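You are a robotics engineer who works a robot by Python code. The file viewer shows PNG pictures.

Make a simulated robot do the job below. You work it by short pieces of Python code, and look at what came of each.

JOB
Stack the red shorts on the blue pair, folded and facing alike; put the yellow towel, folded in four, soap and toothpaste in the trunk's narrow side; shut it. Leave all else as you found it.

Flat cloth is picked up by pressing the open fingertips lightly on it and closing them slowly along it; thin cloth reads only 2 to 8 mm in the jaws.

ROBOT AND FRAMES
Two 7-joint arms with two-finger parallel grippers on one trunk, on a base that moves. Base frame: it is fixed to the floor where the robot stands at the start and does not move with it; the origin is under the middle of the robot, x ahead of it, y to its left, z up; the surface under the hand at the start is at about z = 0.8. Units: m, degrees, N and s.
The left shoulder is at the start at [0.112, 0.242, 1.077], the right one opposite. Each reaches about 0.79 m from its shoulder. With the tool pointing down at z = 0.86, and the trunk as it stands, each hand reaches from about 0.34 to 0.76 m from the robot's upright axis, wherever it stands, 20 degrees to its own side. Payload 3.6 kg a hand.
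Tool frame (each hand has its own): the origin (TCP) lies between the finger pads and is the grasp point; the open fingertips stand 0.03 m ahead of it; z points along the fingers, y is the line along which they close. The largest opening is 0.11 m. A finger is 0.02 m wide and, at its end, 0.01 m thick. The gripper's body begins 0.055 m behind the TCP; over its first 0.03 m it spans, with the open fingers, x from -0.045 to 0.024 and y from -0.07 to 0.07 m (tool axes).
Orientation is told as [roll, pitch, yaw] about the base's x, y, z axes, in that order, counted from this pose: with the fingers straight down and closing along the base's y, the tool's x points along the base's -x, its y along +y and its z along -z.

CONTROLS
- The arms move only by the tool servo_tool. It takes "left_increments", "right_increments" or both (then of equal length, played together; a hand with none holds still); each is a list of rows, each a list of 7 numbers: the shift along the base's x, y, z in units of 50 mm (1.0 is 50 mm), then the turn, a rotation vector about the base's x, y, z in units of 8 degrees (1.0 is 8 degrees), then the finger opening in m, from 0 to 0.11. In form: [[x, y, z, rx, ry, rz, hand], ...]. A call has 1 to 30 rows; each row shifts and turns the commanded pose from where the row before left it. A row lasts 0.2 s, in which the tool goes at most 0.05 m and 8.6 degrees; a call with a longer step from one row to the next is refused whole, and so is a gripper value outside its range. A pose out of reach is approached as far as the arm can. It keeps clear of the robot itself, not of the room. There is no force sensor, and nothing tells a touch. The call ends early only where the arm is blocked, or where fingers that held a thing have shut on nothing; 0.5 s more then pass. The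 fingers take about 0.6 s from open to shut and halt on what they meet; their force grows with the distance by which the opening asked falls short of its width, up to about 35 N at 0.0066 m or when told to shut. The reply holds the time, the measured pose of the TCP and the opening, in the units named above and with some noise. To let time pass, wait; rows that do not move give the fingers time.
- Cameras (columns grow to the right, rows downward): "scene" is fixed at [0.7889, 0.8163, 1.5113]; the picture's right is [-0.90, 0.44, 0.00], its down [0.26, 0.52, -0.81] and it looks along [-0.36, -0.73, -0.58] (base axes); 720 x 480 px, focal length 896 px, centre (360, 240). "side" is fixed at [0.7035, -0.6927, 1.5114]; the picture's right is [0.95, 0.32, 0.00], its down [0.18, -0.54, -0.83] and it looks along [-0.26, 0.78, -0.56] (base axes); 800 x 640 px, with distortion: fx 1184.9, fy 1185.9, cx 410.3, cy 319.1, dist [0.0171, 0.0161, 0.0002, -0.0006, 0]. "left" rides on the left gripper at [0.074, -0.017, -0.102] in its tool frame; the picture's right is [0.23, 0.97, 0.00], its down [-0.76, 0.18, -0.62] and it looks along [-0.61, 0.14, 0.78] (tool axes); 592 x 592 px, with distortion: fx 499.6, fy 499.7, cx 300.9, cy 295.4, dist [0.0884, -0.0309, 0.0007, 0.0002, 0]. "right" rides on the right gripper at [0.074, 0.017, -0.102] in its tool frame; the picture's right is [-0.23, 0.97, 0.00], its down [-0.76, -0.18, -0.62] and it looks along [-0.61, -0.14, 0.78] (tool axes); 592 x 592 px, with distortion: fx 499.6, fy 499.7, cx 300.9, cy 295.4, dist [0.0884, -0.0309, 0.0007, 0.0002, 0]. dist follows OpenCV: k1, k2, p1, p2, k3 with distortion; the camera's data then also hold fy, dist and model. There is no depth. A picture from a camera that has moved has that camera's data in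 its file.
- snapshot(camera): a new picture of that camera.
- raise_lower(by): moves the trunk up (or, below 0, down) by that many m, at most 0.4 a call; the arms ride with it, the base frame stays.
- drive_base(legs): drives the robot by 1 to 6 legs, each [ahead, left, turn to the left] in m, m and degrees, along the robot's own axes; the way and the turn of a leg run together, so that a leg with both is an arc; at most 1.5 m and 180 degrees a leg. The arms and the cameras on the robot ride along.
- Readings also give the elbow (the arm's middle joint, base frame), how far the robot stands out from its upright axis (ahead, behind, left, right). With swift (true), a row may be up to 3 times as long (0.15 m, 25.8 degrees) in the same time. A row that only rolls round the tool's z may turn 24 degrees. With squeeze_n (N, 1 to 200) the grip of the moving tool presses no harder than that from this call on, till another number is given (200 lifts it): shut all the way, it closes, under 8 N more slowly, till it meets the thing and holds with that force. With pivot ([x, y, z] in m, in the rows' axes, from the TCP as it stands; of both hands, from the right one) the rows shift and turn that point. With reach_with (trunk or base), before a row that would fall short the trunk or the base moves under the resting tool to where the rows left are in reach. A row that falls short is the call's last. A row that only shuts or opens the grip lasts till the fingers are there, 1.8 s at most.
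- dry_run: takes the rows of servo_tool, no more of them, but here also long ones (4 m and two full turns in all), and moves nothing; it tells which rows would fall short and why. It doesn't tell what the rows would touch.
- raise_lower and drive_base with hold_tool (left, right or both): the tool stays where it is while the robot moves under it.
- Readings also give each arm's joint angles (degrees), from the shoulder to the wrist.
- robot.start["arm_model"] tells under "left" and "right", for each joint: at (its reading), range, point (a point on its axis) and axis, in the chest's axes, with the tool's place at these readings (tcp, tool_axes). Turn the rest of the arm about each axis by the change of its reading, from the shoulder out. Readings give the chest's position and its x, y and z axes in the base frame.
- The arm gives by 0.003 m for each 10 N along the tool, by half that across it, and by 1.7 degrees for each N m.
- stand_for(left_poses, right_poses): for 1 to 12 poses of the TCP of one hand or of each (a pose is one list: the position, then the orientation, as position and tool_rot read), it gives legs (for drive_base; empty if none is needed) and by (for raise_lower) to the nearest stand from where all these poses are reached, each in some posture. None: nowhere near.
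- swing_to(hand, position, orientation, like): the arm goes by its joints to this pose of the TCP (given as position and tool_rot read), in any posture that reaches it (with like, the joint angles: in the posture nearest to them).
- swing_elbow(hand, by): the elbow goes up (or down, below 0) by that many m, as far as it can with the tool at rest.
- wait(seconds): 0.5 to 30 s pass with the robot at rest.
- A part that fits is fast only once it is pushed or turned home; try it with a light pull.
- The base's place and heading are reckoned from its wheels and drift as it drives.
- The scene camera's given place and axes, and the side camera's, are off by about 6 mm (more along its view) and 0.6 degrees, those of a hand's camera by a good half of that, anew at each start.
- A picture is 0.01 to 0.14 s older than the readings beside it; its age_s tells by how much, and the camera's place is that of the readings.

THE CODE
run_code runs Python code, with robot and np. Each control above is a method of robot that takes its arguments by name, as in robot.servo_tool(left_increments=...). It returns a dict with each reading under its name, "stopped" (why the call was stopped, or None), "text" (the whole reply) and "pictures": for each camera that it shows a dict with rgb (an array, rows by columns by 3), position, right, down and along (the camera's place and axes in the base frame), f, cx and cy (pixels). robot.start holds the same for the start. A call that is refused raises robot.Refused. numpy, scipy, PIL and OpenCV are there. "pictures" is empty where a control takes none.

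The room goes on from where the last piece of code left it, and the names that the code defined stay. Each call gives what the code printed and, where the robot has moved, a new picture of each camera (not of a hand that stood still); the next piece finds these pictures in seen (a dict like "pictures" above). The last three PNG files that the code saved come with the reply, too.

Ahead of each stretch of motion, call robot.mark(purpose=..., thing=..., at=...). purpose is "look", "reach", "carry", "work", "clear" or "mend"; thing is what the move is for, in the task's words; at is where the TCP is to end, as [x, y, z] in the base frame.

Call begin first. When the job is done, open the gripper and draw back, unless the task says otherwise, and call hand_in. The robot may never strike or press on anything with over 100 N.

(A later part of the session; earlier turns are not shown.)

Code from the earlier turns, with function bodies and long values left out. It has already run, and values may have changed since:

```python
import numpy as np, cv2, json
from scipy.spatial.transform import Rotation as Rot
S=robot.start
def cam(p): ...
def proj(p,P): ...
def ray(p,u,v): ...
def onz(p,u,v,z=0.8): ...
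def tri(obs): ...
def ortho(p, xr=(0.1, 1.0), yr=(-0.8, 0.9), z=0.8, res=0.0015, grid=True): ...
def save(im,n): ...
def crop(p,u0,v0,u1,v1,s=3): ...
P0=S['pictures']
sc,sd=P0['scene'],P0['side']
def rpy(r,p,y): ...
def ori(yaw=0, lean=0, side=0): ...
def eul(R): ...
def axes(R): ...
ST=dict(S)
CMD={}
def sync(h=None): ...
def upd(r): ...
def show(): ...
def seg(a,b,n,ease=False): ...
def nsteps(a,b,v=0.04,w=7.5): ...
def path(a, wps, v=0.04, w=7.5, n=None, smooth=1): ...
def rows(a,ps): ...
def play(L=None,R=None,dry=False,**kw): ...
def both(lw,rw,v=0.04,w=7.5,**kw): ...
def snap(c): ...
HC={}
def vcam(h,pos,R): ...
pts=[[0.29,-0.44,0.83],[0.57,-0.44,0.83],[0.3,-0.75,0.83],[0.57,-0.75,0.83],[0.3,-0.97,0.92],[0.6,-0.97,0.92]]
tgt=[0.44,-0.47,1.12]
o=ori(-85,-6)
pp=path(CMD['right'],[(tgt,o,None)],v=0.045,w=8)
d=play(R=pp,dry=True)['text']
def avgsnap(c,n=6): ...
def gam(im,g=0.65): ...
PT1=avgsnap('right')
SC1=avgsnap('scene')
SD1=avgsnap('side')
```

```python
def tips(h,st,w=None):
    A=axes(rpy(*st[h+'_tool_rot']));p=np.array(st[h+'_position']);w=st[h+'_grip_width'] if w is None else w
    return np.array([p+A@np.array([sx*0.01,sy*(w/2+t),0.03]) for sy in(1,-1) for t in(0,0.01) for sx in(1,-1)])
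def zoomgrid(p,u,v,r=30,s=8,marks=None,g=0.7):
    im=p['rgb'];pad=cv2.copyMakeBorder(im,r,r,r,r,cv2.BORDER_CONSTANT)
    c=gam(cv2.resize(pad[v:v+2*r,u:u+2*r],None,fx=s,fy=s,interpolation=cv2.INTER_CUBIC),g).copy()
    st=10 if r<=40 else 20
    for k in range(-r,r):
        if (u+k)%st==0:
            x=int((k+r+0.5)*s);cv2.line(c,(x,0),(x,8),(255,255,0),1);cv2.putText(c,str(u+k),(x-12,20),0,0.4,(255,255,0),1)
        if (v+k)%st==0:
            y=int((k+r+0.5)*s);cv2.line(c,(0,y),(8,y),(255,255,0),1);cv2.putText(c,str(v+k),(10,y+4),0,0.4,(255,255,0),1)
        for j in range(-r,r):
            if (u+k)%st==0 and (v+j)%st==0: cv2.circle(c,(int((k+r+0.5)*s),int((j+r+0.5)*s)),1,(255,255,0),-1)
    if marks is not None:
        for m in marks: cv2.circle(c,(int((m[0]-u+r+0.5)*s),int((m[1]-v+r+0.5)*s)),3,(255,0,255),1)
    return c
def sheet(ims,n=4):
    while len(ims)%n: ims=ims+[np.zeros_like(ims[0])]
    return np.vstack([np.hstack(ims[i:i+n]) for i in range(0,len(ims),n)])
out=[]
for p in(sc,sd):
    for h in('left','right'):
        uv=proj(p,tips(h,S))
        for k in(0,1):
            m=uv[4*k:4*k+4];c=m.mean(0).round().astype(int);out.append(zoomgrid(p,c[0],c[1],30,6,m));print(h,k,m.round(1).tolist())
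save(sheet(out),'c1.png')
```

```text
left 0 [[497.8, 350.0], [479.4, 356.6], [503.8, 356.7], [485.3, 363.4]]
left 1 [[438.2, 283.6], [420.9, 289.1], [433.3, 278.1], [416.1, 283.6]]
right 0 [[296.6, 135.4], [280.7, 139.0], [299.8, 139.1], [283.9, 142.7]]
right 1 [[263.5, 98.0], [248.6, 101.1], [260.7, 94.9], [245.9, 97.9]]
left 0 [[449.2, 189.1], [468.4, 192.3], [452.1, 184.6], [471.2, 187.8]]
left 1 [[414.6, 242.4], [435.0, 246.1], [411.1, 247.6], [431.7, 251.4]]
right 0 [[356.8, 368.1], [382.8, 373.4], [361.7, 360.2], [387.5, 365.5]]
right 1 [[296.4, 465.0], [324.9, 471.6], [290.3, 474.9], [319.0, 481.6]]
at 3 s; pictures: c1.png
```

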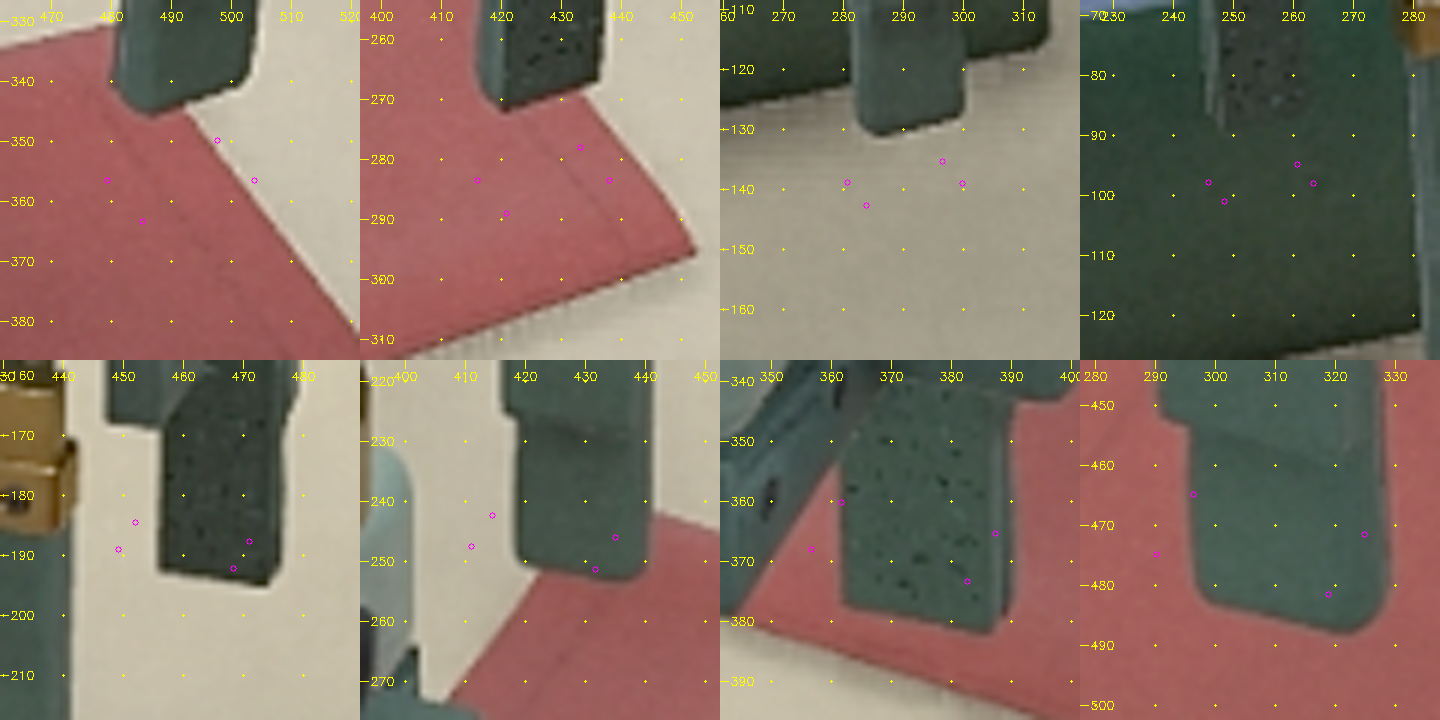

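```python
pr,pl=P0['right'],P0['left']
A=[(SC1,319,353),(SC1,116,410),(SC1,367,180),(SC1,453,295),(SC1,480,332),(SC1,250,216),(SC1,70,302),(SC1,35,310),
(SD1,496,441),(SD1,749,503),(SD1,135,622),(SD1,300,416),(SD1,332,375),(SD1,575,283),(SD1,441,243),(SD1,708,517)]
save(sheet([zoomgrid(p,u,v,25,7) for p,u,v in A]),'c1.png')
A=[(SC1,203,150),(SC1,235,146),(SC1,230,192),(SC1,72,200),(SC1,187,178),(SC1,192,198),(SC1,77,222),(SC1,92,94),
(pr,150,125),(pr,162,205),(pr,180,235),(pr,130,245),(pr,232,398),(pr,190,404),(pr,230,130),(pr,399,383)]
save(sheet([zoomgrid(p,u,v,25,7) for p,u,v in A]),'c2.png')
```

```text
at 3 s; pictures: c1.png, c2.png
```

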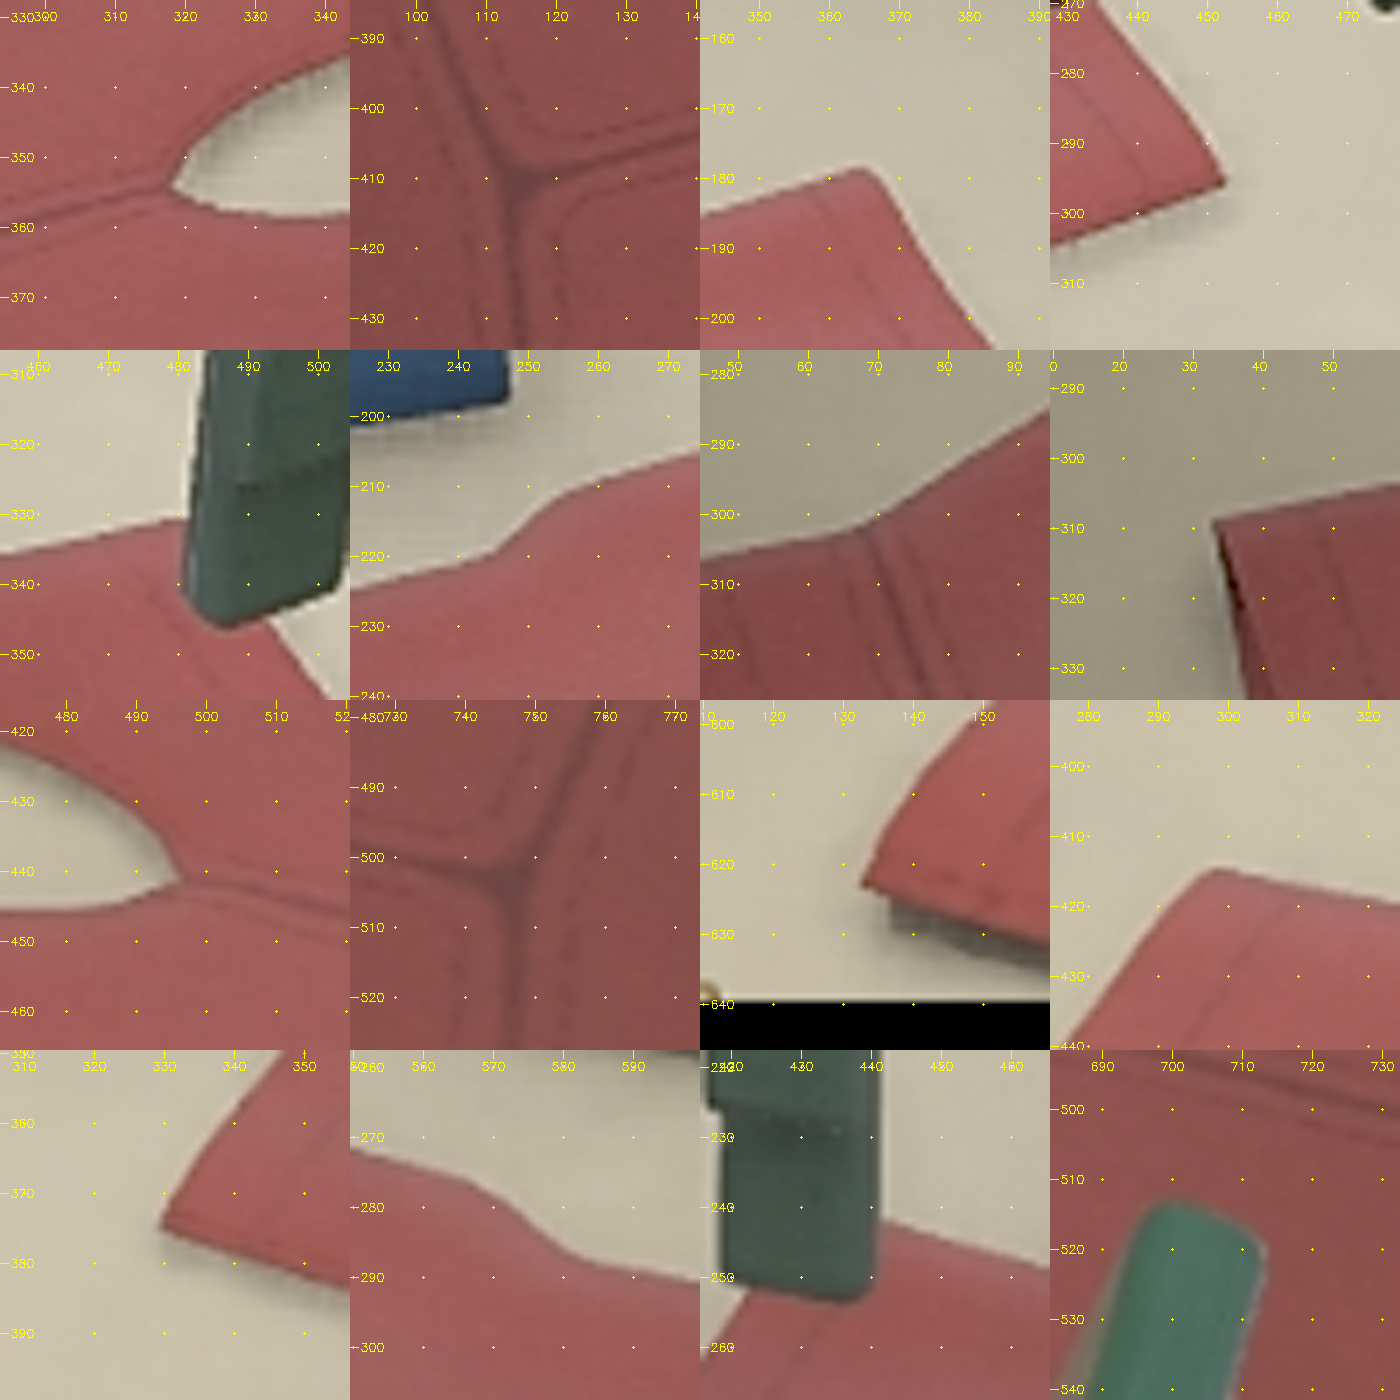

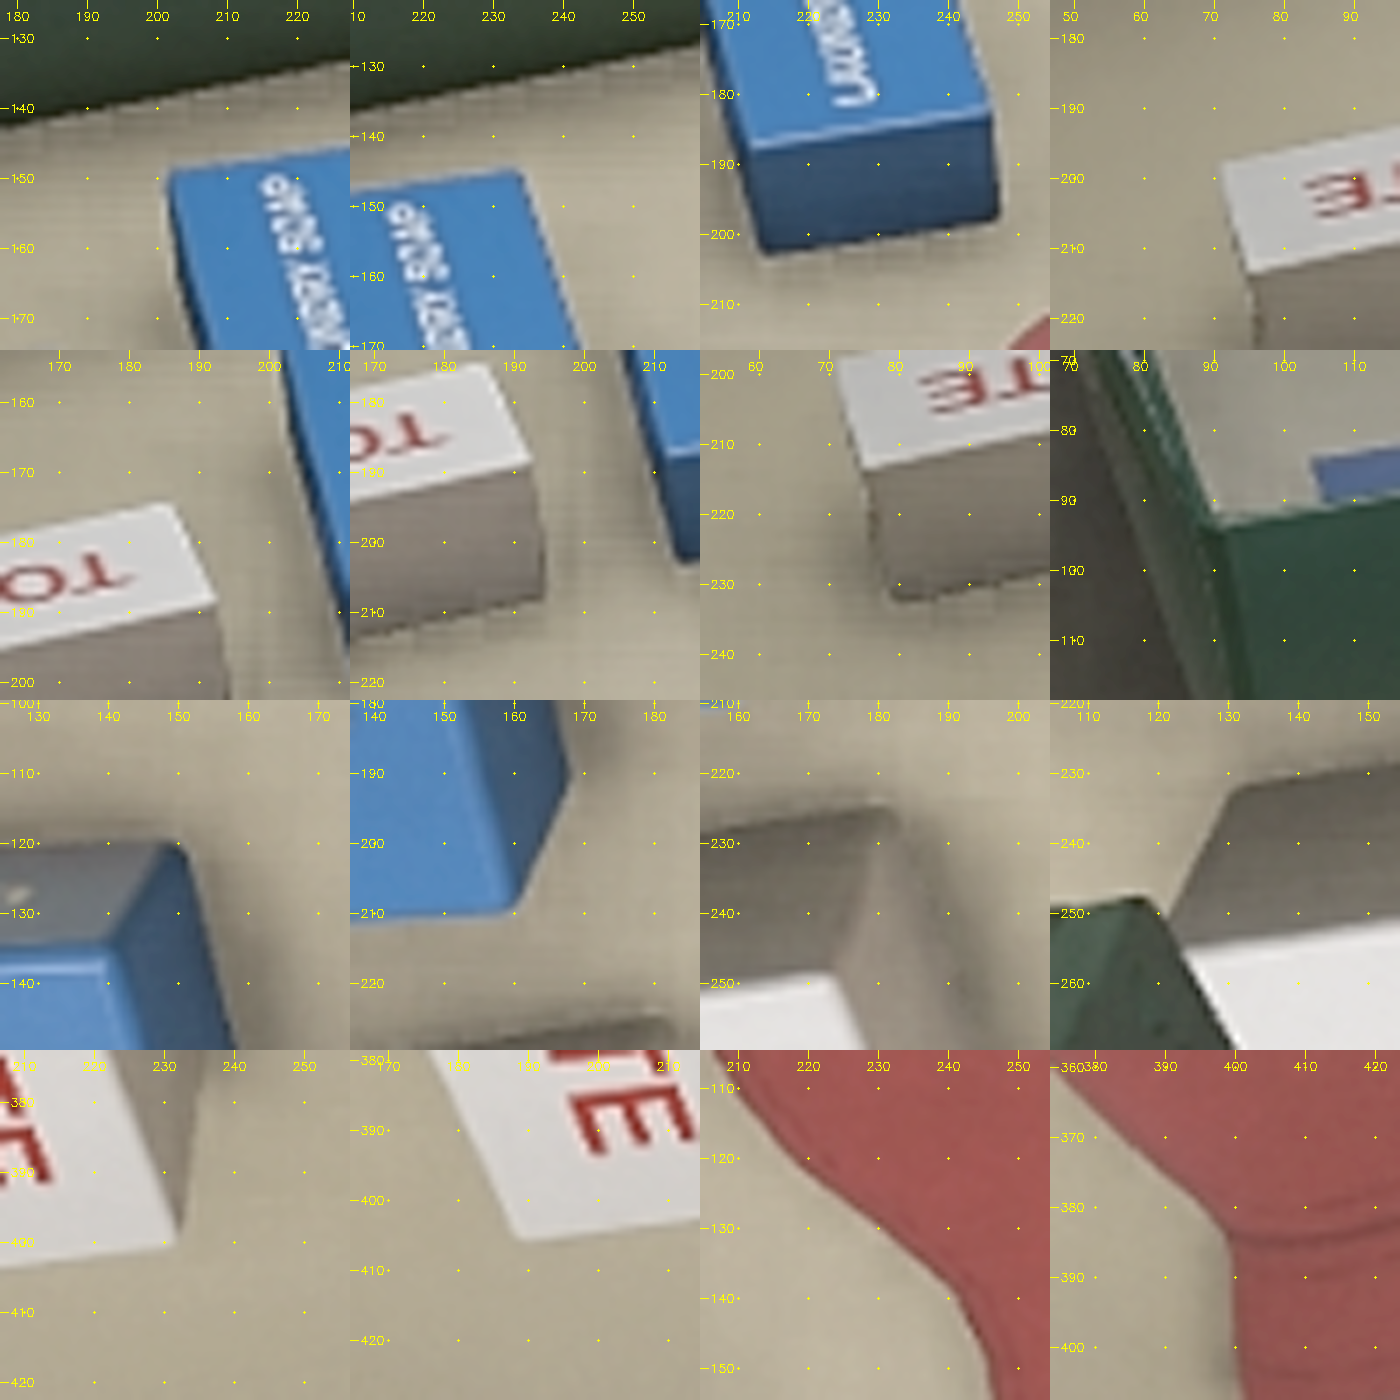

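```python
from scipy.optimize import least_squares
def corr(p,d,off=np.zeros(3)):
    # d: shift (camera axes, m) and turn (camera axes, rad)
    R=np.array([p['right'],p['down'],p['along']],float);u,s,vt=np.linalg.svd(R);R=u@vt
    q=dict(p);q['position']=np.array(p['position'])+R.T@d[:3]+off
    R2=Rot.from_rotvec(d[3:6]).as_matrix()@R
    q['right'],q['down'],q['along']=R2;return q
VI={'sc':(sc,'scene',None),'sd':(sd,'side',None),'r0':(pr,'right',0),'l0':(pl,'left',1),'r1':(PT1,'right',2)}
FE={'crotch':[('sc',318,354.3),('sd',496.8,441.5)],
'seam':[('sc',114.8,411),('sd',746.8,503.3)],
'hemRo':[('sc',366,178.3),('sd',132.4,623)],
'hemRi':[('sc',453,295.7),('sd',297.5,414.3)],
'waistR':[('sc',68,301.8),('r0',399.3,384)],
'soapA':[('sc',246,182),('r0',140.5,136.3)],'soapB':[('sc',211.7,187.3),('r0',160,209.7)],
'soapAb':[('sc',247.5,197.8),('r0',150.5,119.7)],'soapBb':[('sc',213.7,203.2),('r0',168.3,190)],
'tpA':[('sc',192.5,188.3),('r0',173,248.5)],'tpAb':[('sc',194.3,207.8),('r0',181.3,224.6)],
'tpC':[('sc',74.8,213.3),('r0',232,400.3)],'tpD':[('sc',70.8,197.8),('r0',188.6,405.8)],
'bw':[('sc',104,84.3),('r1',481,244.7)],'bh1':[('sc',134.3,57.3),('r1',397.3,332)],'bh2':[('sc',139.8,53.8),('r1',383.3,344.3)],
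'dfn':[('sc',246.5,30.2),('r1',188.7,375)],'dff':[('sc',77.5,57),('r1',498.7,362.7)]}
tl,tr=tips('left',S),tips('right',S)
KN=[('sc',tl[4],1,436.7,266.7,1),('sc',tl[5],1,419.8,272.2,1),('sc',tr[4],0,262.5,86.5,1),('sc',tr[5],0,248.5,89.5,1),
('sd',tl[0],1,456,192.8,1),('sd',tl[1],1,474.5,195.3,1),('sd',tr[0],0,362,377.5,1),('sd',tr[1],0,387.3,382.3,1),
('sc',tl[2:4].mean(0),1,494.5,342.5,2),('sc',tr[2:4].mean(0),0,292.5,130,2),('sd',tl[6:8].mean(0),1,429,252.7,2),('sd',tr[6:8].mean(0),0,310.5,485.5,2),
('r0',tr[0],0,504,165,4),('r0',tr[1],0,504,225,4),('r0',tr[4],0,121,250,4),('r0',tr[5],0,146,297,4),
('l0',tl[4],1,113,153,4),('l0',tl[5],1,114,213,4),('l0',tl[0],1,490,233,4),('l0',tl[1],1,464,282,4)]
for v,P,o,u,w,s in KN[-8:]: print(v,proj(VI[v][0],P).round(1),u,w)
names=list(FE);X0=np.array([tri([(VI[v][0],u,w) for v,u,w in FE[n]])[0] for n in names])
ci={'scene':0,'side':1,'left':2,'right':3}
def unpack(x): return x[:24].reshape(4,6),x[24:33].reshape(3,3),x[33:].reshape(-1,3)
def res(x):
    D,O,X=unpack(x);V={k:corr(p,D[ci[c]],np.zeros(3) if o is None else O[o]) for k,(p,c,o) in VI.items()};r=[]
    for n,P in zip(names,X):
        for v,u,w in FE[n]: r+=list((proj(V[v],P)[0]-[u,w])/0.8)
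    for v,P,o,u,w,s in KN: r+=list((proj(V[v],P+O[o])[0]-[u,w])/s)
    for i in range(4):
        k=1 if i<2 else 0.55
        r+=list(D[i,:3]/(k*np.array([0.004,0.004,0.008])))+list(D[i,3:]/(k*np.radians(0.45)))
    r+=list(O.ravel()/0.002)
    g=lambda n:X[names.index(n)][2]
    r+=[(g('crotch')-g('seam'))/0.002,(g('waistR')-g('seam'))/0.003,(g('hemRi')-g('seam'))/0.003,(g('soapAb')-g('tpAb'))/0.001,(g('soapAb')-g('soapBb'))/0.001,(g('dfn')-g('dff'))/0.001,(g('tpA')-g('tpC'))/0.001,(g('tpA')-g('tpD'))/0.001,(g('seam')-g('tpAb')-0.006)/0.004]
    return np.array(r)
so=least_squares(res,np.r_[np.zeros(33),X0.ravel()],loss='soft_l1',x_scale=0.01)
D,O,X=unpack(so.x);print('cost',so.cost,np.abs(res(so.x)).max())
print(np.c_[D[:,:3]*1000,np.degrees(D[:,3:])].round(2));print((O*1000).round(1))
for n,P in zip(names,X):print(n,P.round(4))
DC={c:D[i] for c,i in ci.items()}
```

```text
r0 [[491.2 146.2]] 504 165
r0 [[490.4 211.1]] 504 225
r0 [[113.3 227.6]] 121 250
r0 [[141.9 279.8]] 146 297
l0 [[112.1 145.5]] 113 153
l0 [[112.8 209.7]] 114 213
l0 [[485.4 225.2]] 490 233
l0 [[457.4 276.9]] 464 282
cost 19.052105762552948 5.379998415294338
[[-0.4   1.63  0.63  0.77 -0.08 -0.06]
 [-0.45 -0.89 -5.85 -0.26  0.27 -0.17]
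 [-0.81 -1.78  1.44 -0.04  0.03  0.01]
 [-2.15 -4.63  2.33 -0.31  0.16  0.05]]
[[-1.3  0.1 -2.8]
 [ 0.7  0.   3.9]
 [ 0.3 -0.  -0.2]]
crotch [0.5062 0.1305 0.804 ]
seam [0.7337 0.1167 0.8056]
hemRo [ 0.2966 -0.1714  0.8079]
hemRi [0.3151 0.109  0.8043]
waistR [ 0.7425 -0.0835  0.8074]
soapA [ 0.466  -0.2072  0.8296]
soapB [ 0.5133 -0.2161  0.829 ]
soapAb [ 0.4658 -0.2075  0.802 ]
soapBb [ 0.5129 -0.2159  0.8021]
tpA [ 0.5402 -0.2174  0.8342]
tpAb [ 0.5407 -0.2178  0.8017]
tpC [ 0.6986 -0.2281  0.8341]
tpD [ 0.6958 -0.2668  0.8343]
bw [ 0.5701 -0.622   0.8177]
bh1 [ 0.4944 -0.7118  0.8147]
bh2 [ 0.48  -0.728  0.812]
dfn [ 0.2696 -0.7422  0.8141]
dff [ 0.5942 -0.7628  0.8144]
at 3 s; pictures: none, as the robot has not moved
```

```python
def fix(p,c): return corr(p,DC[c])
def get(c,n=3): return fix(avgsnap(c,n),c)
fsc,fsd,fpl,fpr,fT1=fix(SC1,'scene'),fix(SD1,'side'),fix(pl,'left'),fix(pr,'right'),fix(PT1,'right')
a=ortho(fsc,(0.15,0.9),(-0.35,0.9),0.805,0.001);b=ortho(fsd,(0.15,0.9),(-0.35,0.9),0.805,0.001)
ma=(ortho(fsc,(0.15,0.9),(-0.35,0.9),0.805,0.001,False).sum(2)>0);mb=(ortho(fsd,(0.15,0.9),(-0.35,0.9),0.805,0.001,False).sum(2)>0)
m=np.where((ma&mb)[...,None],(a*0.5+b*0.5),np.where(ma[...,None],a,b)).astype('u1');save(gam(m,0.8),'o1.png')
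save(gam(ortho(fT1,(0.15,0.75),(-0.95,-0.35),0.815,0.0007),0.8),'o2.png')
print('waistR corner',onz(fsc,33,309,0.806))
print('hemLi',onz(fsd,329,375,0.806),'hemLo',onz(fsd,431,240,0.806))
for nm,(u,v) in dict(botfar=(102,156),botnear=(315,116)).items(): print(nm,onz(fsc,u,v,0.801))
for z in(0.9,0.91,0.92):
    print(z,'topfar',onz(fsc,91,94,z),'topnear',onz(fsc,313,55,z),'div top',onz(fT1,170,428,z), 'front rim',onz(fT1,0,5,z),onz(fT1,155,448,z))
print('table edge',onz(fsd,75,545,0.801),onz(fsd,410,172,0.801),onz(fsc,305,40,0.801),onz(fsc,700,480,0.801),'left edge',onz(fsd,505,110,0.801),onz(fsd,799,156,0.801))
```

```text
waistR corner [ 0.78231381 -0.08930716  0.806     ]
hemLi [0.32080601 0.17472448 0.806     ] hemLo [0.33607075 0.46009003 0.806     ]
botfar [ 0.62452045 -0.4165512   0.801     ]
botnear [ 0.28057396 -0.38961026  0.801     ]
0.9 topfar [ 0.62113321 -0.42827066  0.9       ] topnear [ 0.27280672 -0.40784207  0.9       ] div top [ 0.27419591 -0.73100723  0.9       ] front rim [ 0.27535946 -0.39571394  0.9       ] [ 0.25307344 -0.75496025  0.9       ]
0.91 topfar [ 0.62389432 -0.40785116  0.91      ] topnear [ 0.28128178 -0.38775768  0.91      ] div top [ 0.27962996 -0.72084213  0.91      ] front rim [ 0.28075756 -0.39591047  0.91      ] [ 0.25916025 -0.74405492  0.91      ]
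0.92 topfar [ 0.62665544 -0.38743166  0.92      ] topnear [ 0.28975683 -0.36767329  0.92      ] div top [ 0.28506402 -0.71067703  0.92      ] front rim [ 0.28615566 -0.39610699  0.92      ] [ 0.26524706 -0.7331496   0.92      ]
table edge [ 0.20447409 -0.10658802  0.801     ] [0.25312959 0.62796602 0.801     ] [ 0.17555029 -0.67522284  0.801     ] [0.24121407 0.45406461 0.801     ] left edge [0.32148999 0.85653867 0.801     ] [0.73436838 0.83344396 0.801     ]
at 3 s; pictures: o1.png, o2.png
```

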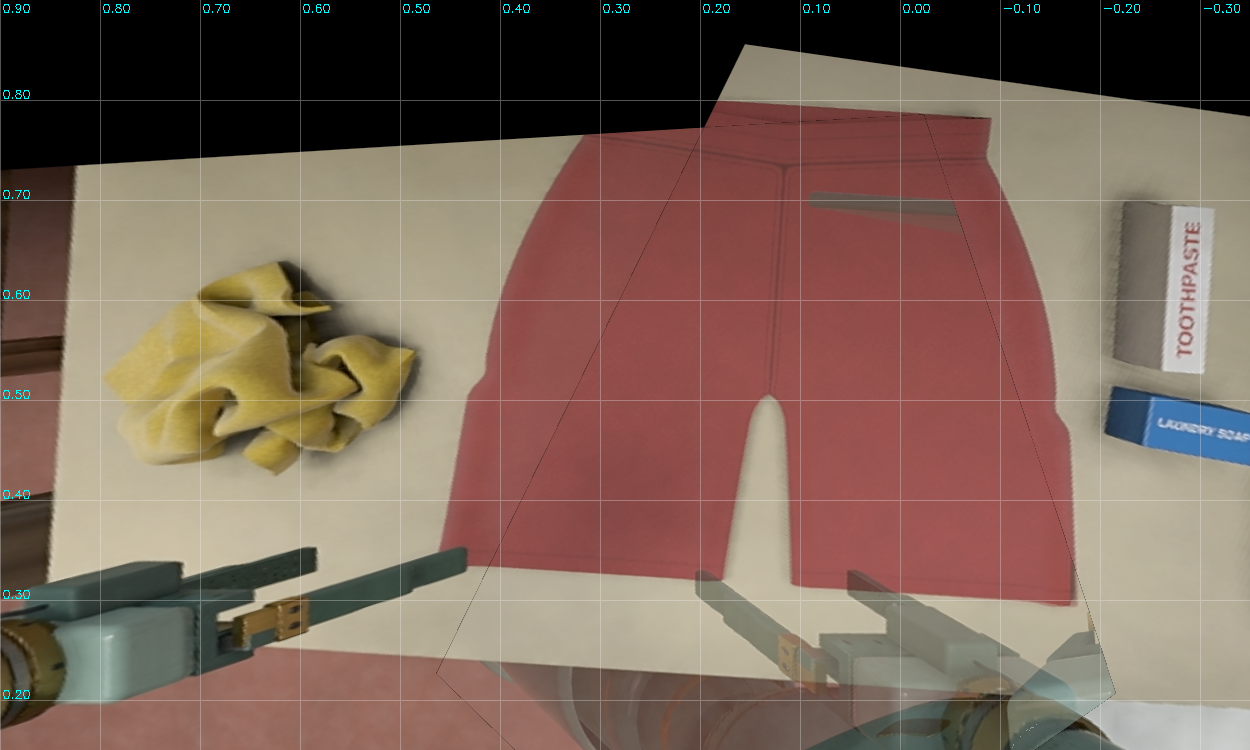

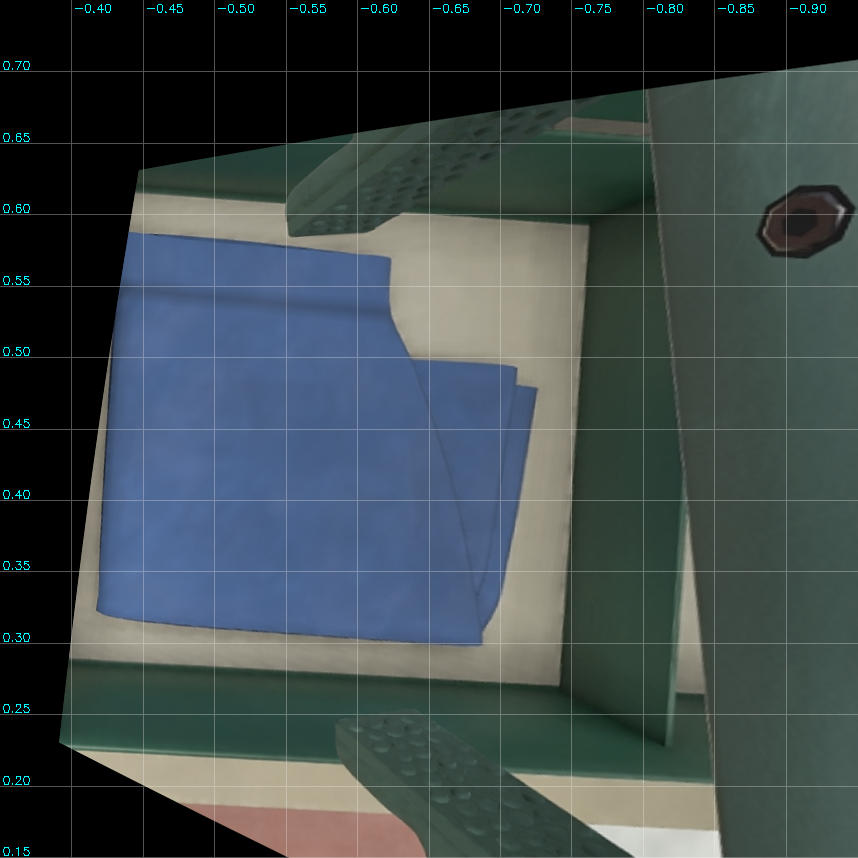

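```python
TH=-3.5
RT=Rot.from_euler('z',TH,degrees=True)
def W(u,v,z): return RT.apply([u,v,z])          # table frame -> base frame
def T(p): return RT.inv().apply(p)
def WO(yaw=0,lean=0,side=0): return RT*ori(yaw,lean,side)
def basepose():
    x,y,h=ST['robot x, y, heading'];return np.array([x,y,0.]),Rot.from_euler('z',h,degrees=True)
def BP(u,v,h): return W(u,v,0),Rot.from_euler('z',h+TH,degrees=True)
def rebase(q,b_from,b_to):
    # the pose that stands to b_to as q stands to b_from
    Rr=b_to[1]*b_from[1].inv();return [b_to[0]+Rr.apply(np.array(q[0])-b_from[0]),Rr*q[1],q[2]]
for n,P in zip(names,X):print(n,T(P).round(3),end='; ')
print()
print('vent',[ (lambda c,r:(c+r*(y-c[1])/r[1]).round(3))(*ray(fsd,98,463)) for y in(0,-0.05,-0.1)])
print('belly sil',[ (lambda c,r:(c+r*(0-c[1])/r[1]).round(3))(*ray(fsd,u,v)) for u,v in((158,145),(146,320),(135,410),(112,490),(85,530))])
VC=0.162
def foldplan(bs,be,lean=28,uL=0.352,uR=0.742):
    wL,wR=0.292,0.183;zL=0.831
    cur=basepose()
    L=[[W(uL,VC+wL,0.95),WO(0,0),.04],[W(uL,VC+wL,zL),WO(0,0),.04],[W(uL,VC+wL*.76,zL+wL*.58),WO(0,0),0]]
    R=[[W(uR-0.05,VC+wR,0.95),WO(0,lean),.04],[W(uR,VC+wR,zL),WO(0,lean),.04],[W(uR,VC+wR*.76,zL+wR*.58),WO(0,lean),0]]
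    L=[rebase(q,bs,cur) for q in L];R=[rebase(q,bs,cur) for q in R]
    mid=[T(rebase(q[-1],cur,be)[0]).round(3) for q in(L,R)]
    L+=[rebase([W(uL,VC-wL,zL+.005),WO(0,0),0],be,cur)];R+=[rebase([W(uR,VC-wR,zL+.005),WO(0,lean),0],be,cur)]
    L=[[np.array([0.42,0.2,1.0]),ori(0),0.1]]+L;R=[[np.array([0.55,-0.3,1.08]),ori(-20,15),0.1]]+R
    return L,R,mid
for bs,be in [((-0.02,0.33,12),(-0.02,-0.26,32)),((-0.02,0.3,18),(-0.02,-0.29,38)),((0,0.35,10),(0,-0.24,30)),((-0.02,0.28,22),(-0.02,-0.31,42))]:
    L,R,mid=foldplan(BP(*bs),BP(*be))
    print(bs,be,mid,play(L,R,dry=True)['text'])
```

```text
crotch [0.497 0.161 0.804]; seam [0.725 0.161 0.806]; hemRo [ 0.306 -0.153  0.808]; hemRi [0.308 0.128 0.804]; waistR [ 0.746 -0.038  0.807]; soapA [ 0.478 -0.178  0.83 ]; soapB [ 0.526 -0.184  0.829]; soapAb [ 0.478 -0.179  0.802]; soapBb [ 0.525 -0.184  0.802]; tpA [ 0.552 -0.184  0.834]; tpAb [ 0.553 -0.184  0.802]; tpC [ 0.711 -0.185  0.834]; tpD [ 0.711 -0.224  0.834]; bw [ 0.607 -0.586  0.818]; bh1 [ 0.537 -0.68   0.815]; bh2 [ 0.524 -0.697  0.812]; dfn [ 0.314 -0.724  0.814]; dff [ 0.64  -0.725  0.814]; 
vent [array([0.161, 0.   , 0.791]), array([ 0.2  , -0.05 ,  0.843]), array([ 0.239, -0.1  ,  0.895])]
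belly sil [array([ 0.27 , -0.   ,  1.131]), array([0.236, 0.   , 0.967]), array([0.211, 0.   , 0.866]), array([0.17 , 0.   , 0.761]), array([0.13 , 0.   , 0.697])]
(-0.02, 0.33, 12) (-0.02, -0.26, 32) [array([ 0.311, -0.082,  1.   ]), array([ 0.706, -0.027,  0.937])] every row is in reach
(-0.02, 0.3, 18) (-0.02, -0.29, 38) [array([ 0.301, -0.084,  1.   ]), array([ 0.696, -0.028,  0.937])] every row is in reach
(0, 0.35, 10) (0, -0.24, 30) [array([ 0.319, -0.088,  1.   ]), array([ 0.714, -0.032,  0.937])] every row is in reach
(-0.02, 0.28, 22) (-0.02, -0.31, 42) [array([ 0.294, -0.085,  1.   ]), array([ 0.689, -0.03 ,  0.937])] every row is in reach
at 3 s; pictures: scene, side
```

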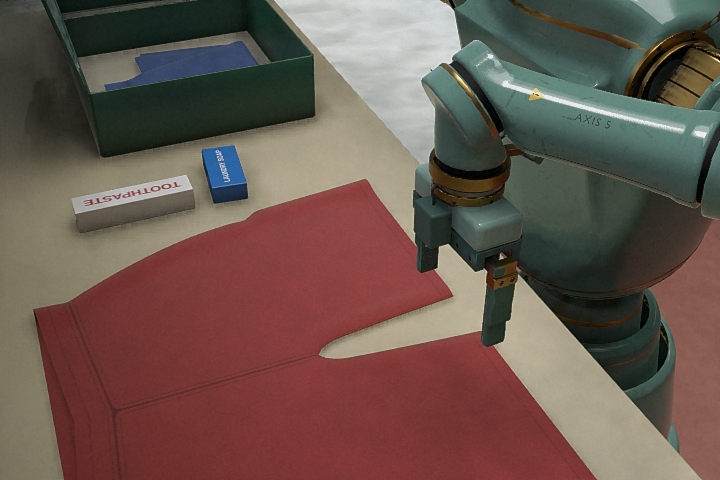

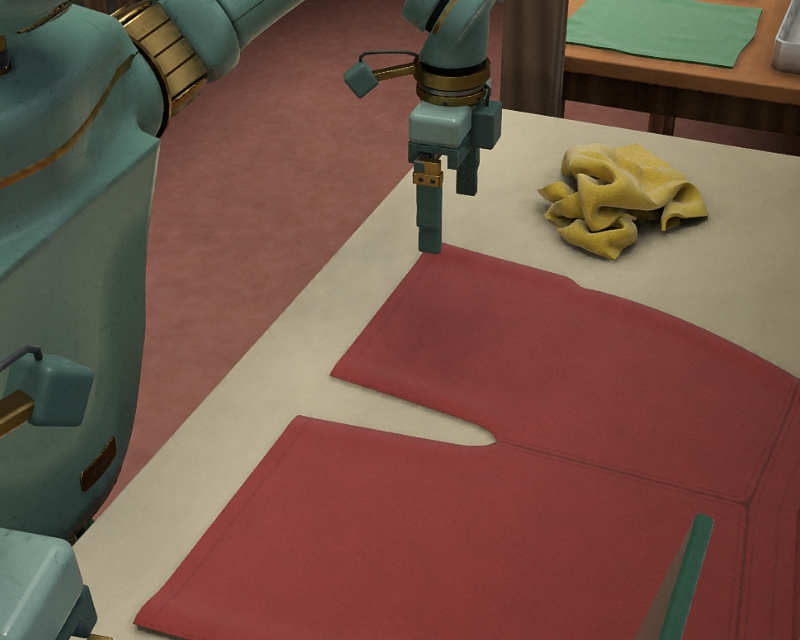

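```python
save(gam(crop(SD1,380,0,800,180,3),0.55),'c1.png')
for z in(0.9,0.8,0.75,0.6,0.4,0): print(z,T(onz(fsd,570,60,z)).round(2),T(onz(fsd,799,88,z)).round(2),T(onz(fsd,505,105,z)).round(2),T(onz(fsd,560,112,z)).round(2),T(onz(fsd,505,0,z)).round(2))
AM=S['arm_model']
def fk(h,q,st=None):
    st=st or ST;m=AM[h];P=np.array(m['point']+[m['tcp']],float);Ax=np.array(m['axis'],float);TA=np.array(m['tool_axes'],float)
    Ax/=np.linalg.norm(Ax,axis=1)[:,None]
    for i in range(7):
        Ri=Rot.from_rotvec(Ax[i]*np.radians(q[i]-m['at'][i])).as_matrix()
        P[i+1:]=(P[i+1:]-P[i])@Ri.T+P[i];Ax[i+1:]=Ax[i+1:]@Ri.T;TA=TA@Ri.T
    C=np.array(st['chest axes']);c=np.array(st['chest position'])
    return P@C+c,(TA@C).T
Pj,A_=fk('right',ST['right_joint angles']);print(Pj.round(3),ST['right_position'],A_.round(2),axes(rpy(*ST['right_tool_rot'])).round(2))
```

```text
0.9 [0.37 0.85 0.9 ] [0.67 0.87 0.9 ] [0.33 0.68 0.9 ] [0.4  0.68 0.9 ] [0.21 1.05 0.9 ]
0.8 [0.3 1.1 0.8] [0.65 1.11 0.8 ] [0.26 0.89 0.8 ] [0.34 0.9  0.8 ] [0.12 1.32 0.8 ]
0.75 [0.27 1.22 0.75] [0.65 1.24 0.75] [0.23 1.   0.75] [0.32 1.01 0.75] [0.08 1.46 0.75]
0.6 [0.18 1.58 0.6 ] [0.63 1.61 0.6 ] [0.13 1.33 0.6 ] [0.23 1.33 0.6 ] [-0.06  1.88  0.6 ]
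0.4 [0.06 2.07 0.4 ] [0.6 2.1 0.4] [-0.01  1.76  0.4 ] [0.12 1.77 0.4 ] [-0.23  2.43  0.4 ]
0 [-0.19  3.05  0.  ] [0.55 3.09 0.  ] [-0.28  2.62  0.  ] [-0.1   2.63  0.  ] [-0.58  3.54  0.  ]
[[ 0.112 -0.174  1.077]
 [ 0.112 -0.242  1.077]
 [ 0.127 -0.331  1.103]
 [ 0.188 -0.53   1.175]
 [ 0.271 -0.536  1.223]
 [ 0.441 -0.49   1.309]
 [ 0.441 -0.484  1.254]
 [ 0.44  -0.47   1.12 ]] [0.4405, -0.4695, 1.1194] [[-0.09  1.   -0.01]
 [ 0.99  0.09  0.11]
 [ 0.11  0.   -0.99]] [[-0.09  1.   -0.01]
 [ 0.99  0.09  0.1 ]
 [ 0.1   0.   -0.99]]
at 3 s; pictures: c1.png
```

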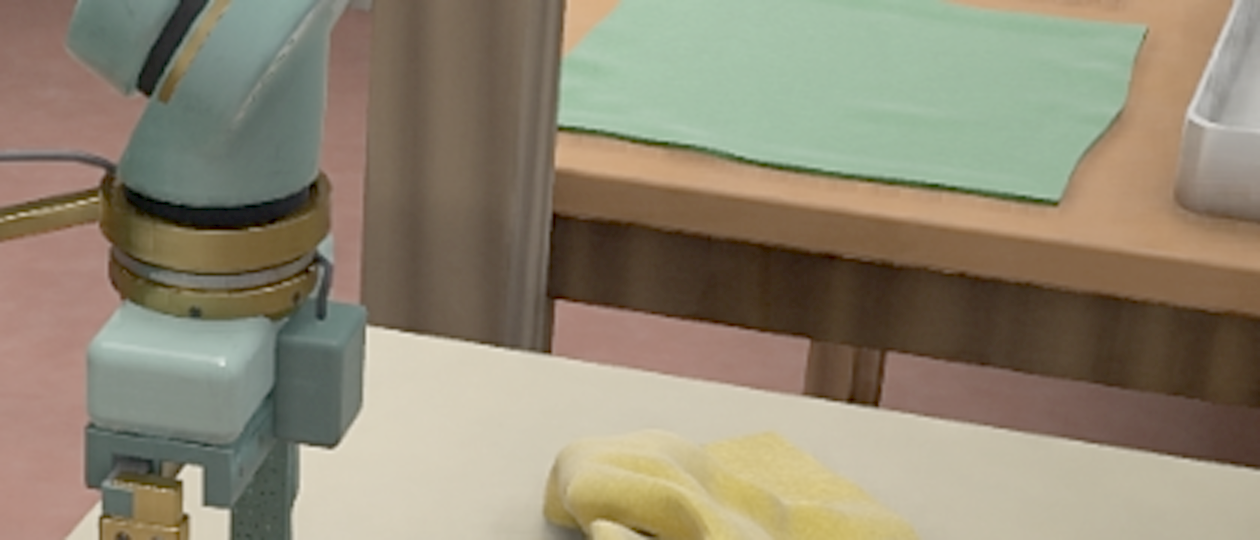

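```python
def leg_to(b,arc=True):
    c=basepose();d=c[1].inv().apply(b[0]-c[0])[:2];th=(b[1]*c[1].inv()).as_rotvec()[2]
    if arc and abs(th)>1e-4:
        V=np.array([[np.sin(th),-(1-np.cos(th))],[1-np.cos(th),np.sin(th)]])/th;d=np.linalg.solve(V,d)
    return [float(d[0]),float(d[1]),float(np.degrees(th))]
def drive(b,arc=True,**kw):
    l=leg_to(b,arc);r=upd(robot.drive_base(legs=[l],**kw));sync()
    c=basepose();print('leg',np.round(l,3),'now',T(c[0]).round(4),round(ST['robot x, y, heading'][2]-TH,2),'wanted',T(b[0]).round(4),round(eul(b[1])[2]-TH,2),r['stopped']);return r
def tshow():
    for h in('left','right'):
        e=RT.inv()*rpy(*ST[h+'_tool_rot'])
        print(h,'T',T(ST[h+'_position']).round(4),np.round(eul(e),1),'grip',ST[h+'_grip_width'],'err',np.round(T(np.array(ST[h+'_position'])-CMD[h][0])*1000,1),'q',ST[h+'_joint angles'],'elbow',T(ST[h+'_elbow']).round(2))
    c=basepose();print('base',T(c[0]).round(3),round(ST['robot x, y, heading'][2]-TH,1),'chest',T(ST['chest position']).round(3),'travel',ST['trunk travel left (down, up)'],'t',ST['clock'],'stopped',ST['stopped'])
BS=BP(-0.025,0.33,12)
hl=[W(0.365,0.45,0.93),WO(0,0),0.045];hr=[W(0.70,0.345,0.94),WO(0,28),0.045]
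cur=basepose();l_,r_=rebase(hl,BS,cur),rebase(hr,BS,cur);print(l_[0],r_[0])
Lp,Rp=both([l_],[([0.5,-0.3,1.1],ori(-50,5),0.09),r_],v=0.045,w=8)
d=play(Lp,Rp,dry=True)['text'];print(d)
if d.startswith('every'):
    robot.mark(purpose='reach',thing='red shorts, left edge',at=[float(x) for x in hl[0]])
    play(Lp,Rp);tshow()
    drive(BS);tshow()
```

```text
[0.40612697 0.03709215 0.93      ] [ 0.71197569 -0.13526376  0.94      ]
every row is in reach
left T [0.4027 0.0621 0.931 ] [ 0.   0.1 -8.3] grip 0.045 err [-0.4  0.3  1. ] q [129.3, 18.9, -105.9, 117.7, 133.2, -87.2, 106.5] elbow [0.37 0.34 1.2 ]
right T [ 0.7186 -0.0907  0.9397] [  0.1 -27.9  -8.7] grip 0.045 err [-0.3  0.8 -0.3] q [114.7, 18.5, -101.5, 68.6, -128.7, 86.6, -139.6] elbow [ 0.43 -0.29  1.12]
base [-0.     0.001  0.   ] 3.5 chest [0.093 0.006 1.082] travel [-0.195, 0.568] t 5.8 stopped None
leg [0.02 0.33 8.5 ] now [-0.0228  0.3239  0.    ] 12.2 wanted [-0.025  0.33   0.   ] 12.0 None
left T [0.3643 0.4508 0.9309] [0.  0.1 0.7] grip 0.045 err [0. 0. 0.] q [129.3, 19.0, -105.9, 117.7, 133.2, -87.1, 106.5] elbow [0.29 0.72 1.2 ]
right T [0.7002 0.3489 0.9392] [  0.2 -27.9   0.3] grip 0.045 err [0. 0. 0.] q [114.7, 18.6, -101.5, 68.7, -128.8, 86.5, -139.5] elbow [0.45 0.11 1.12]
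base [-0.023  0.324  0.   ] 12.2 chest [0.067 0.347 1.082] travel [-0.195, 0.568] t 8.3 stopped None
at 8 s; pictures: scene, right, left, side
```

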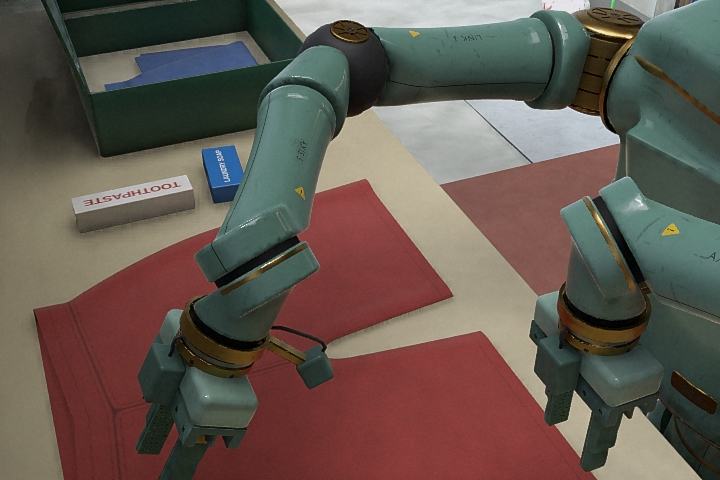

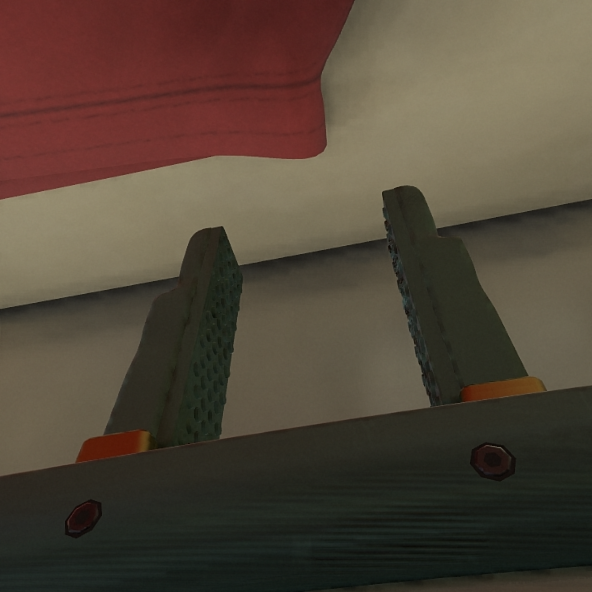

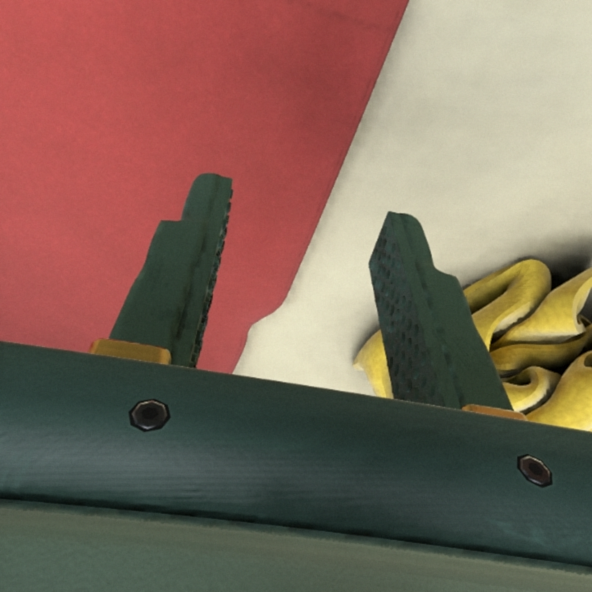

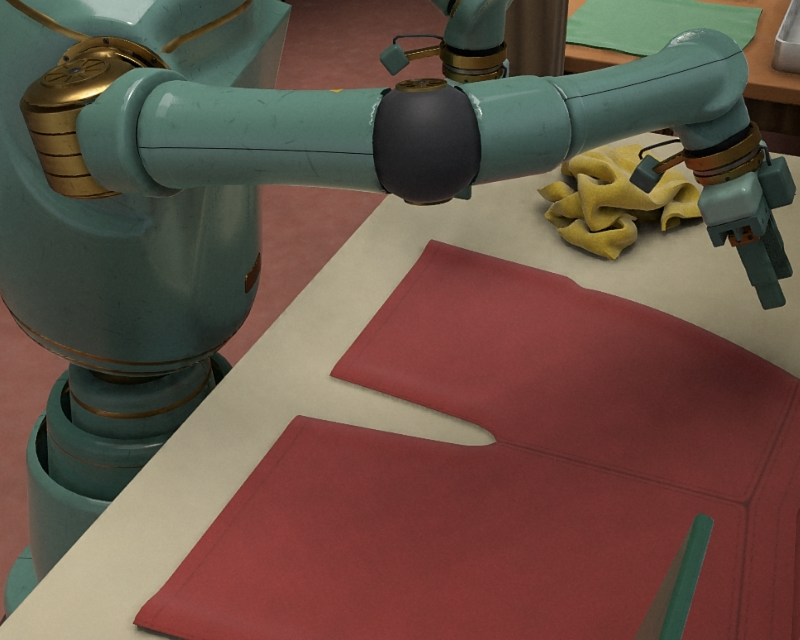

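```python
def tcam(p):
    q=dict(p)
    for k in('position','right','down','along'): q[k]=T(np.array(p[k],float))
    return q
def G(c,n=3): return tcam(get(c,n))
def omap(p,ur,vr,z=0.805,res=0.0005,g=0.75): return gam(ortho(p,ur,vr,z,res),g)
gl,gr,gs,gd=G('left'),G('right'),G('scene'),G('side')
save(np.hstack([omap(gl,(0.3,0.6),(0.3,0.62)),omap(gr,(0.62,0.92),(0.2,0.52))]),'o1.png')
save(np.hstack([omap(gd,(0.28,0.58),(0.3,0.62)),omap(gd,(0.62,0.92),(0.2,0.52))]),'o2.png')
def tipcheck(cams,hs=('left','right'),r=30,s=6):
    out=[]
    for p in cams:
        for h in hs:
            uv=proj(p,np.array([T(x) for x in tips(h,ST)]))
            c=uv.mean(0).round().astype(int)
            if 0<=c[0]<p['rgb'].shape[1] and 0<=c[1]<p['rgb'].shape[0]: out.append(zoomgrid(p,c[0],c[1],r,s,uv))
    return sheet(out,min(4,len(out)))
save(tipcheck([gs,gd],r=45,s=4),'c1.png')
```

```text
Traceback (most recent call last):
  File "code14", line 9, in <module>
    save(np.hstack([omap(gl,(0.3,0.6),(0.3,0.62)),omap(gr,(0.62,0.92),(0.2,0.52))]),'o1.png')
         ~~~~~~~~~^^^^^^^^^^^^^^^^^^^^^^^^^^^^^^^^^^^^^^^^^^^^^^^^^^^^^^^^^^^^^^^^^
ValueError: all the input array dimensions except for the concatenation axis must match exactly, but along dimension 0, the array at index 0 has size 600 and the array at index 1 has size 601
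at 8 s; pictures: none, as the robot has not moved
```

```python
def hs(ims):
    H=max(i.shape[0] for i in ims);return np.hstack([np.pad(i,((0,H-i.shape[0]),(0,6),(0,0))) for i in ims])
save(hs([omap(gl,(0.28,0.58),(0.3,0.62)),omap(gr,(0.62,0.92),(0.2,0.52))]),'o1.png')
save(hs([omap(gd,(0.28,0.58),(0.3,0.62)),omap(gd,(0.62,0.92),(0.2,0.52))]),'o2.png')
def tipcheck(cams,hands=('left','right'),r=30,s=6):
    out=[]
    for p in cams:
        for h in hands:
            uv=proj(p,np.array([T(x) for x in tips(h,ST)]))
            c=uv.mean(0).round().astype(int)
            if 0<=c[0]<p['rgb'].shape[1] and 0<=c[1]<p['rgb'].shape[0]: out.append(zoomgrid(p,c[0],c[1],r,s,uv))
    return sheet(out,min(4,len(out)))
save(tipcheck([gs,gd],r=45,s=4),'c1.png')
```

```text
at 8 s; pictures: o1.png, o2.png, c1.png
```

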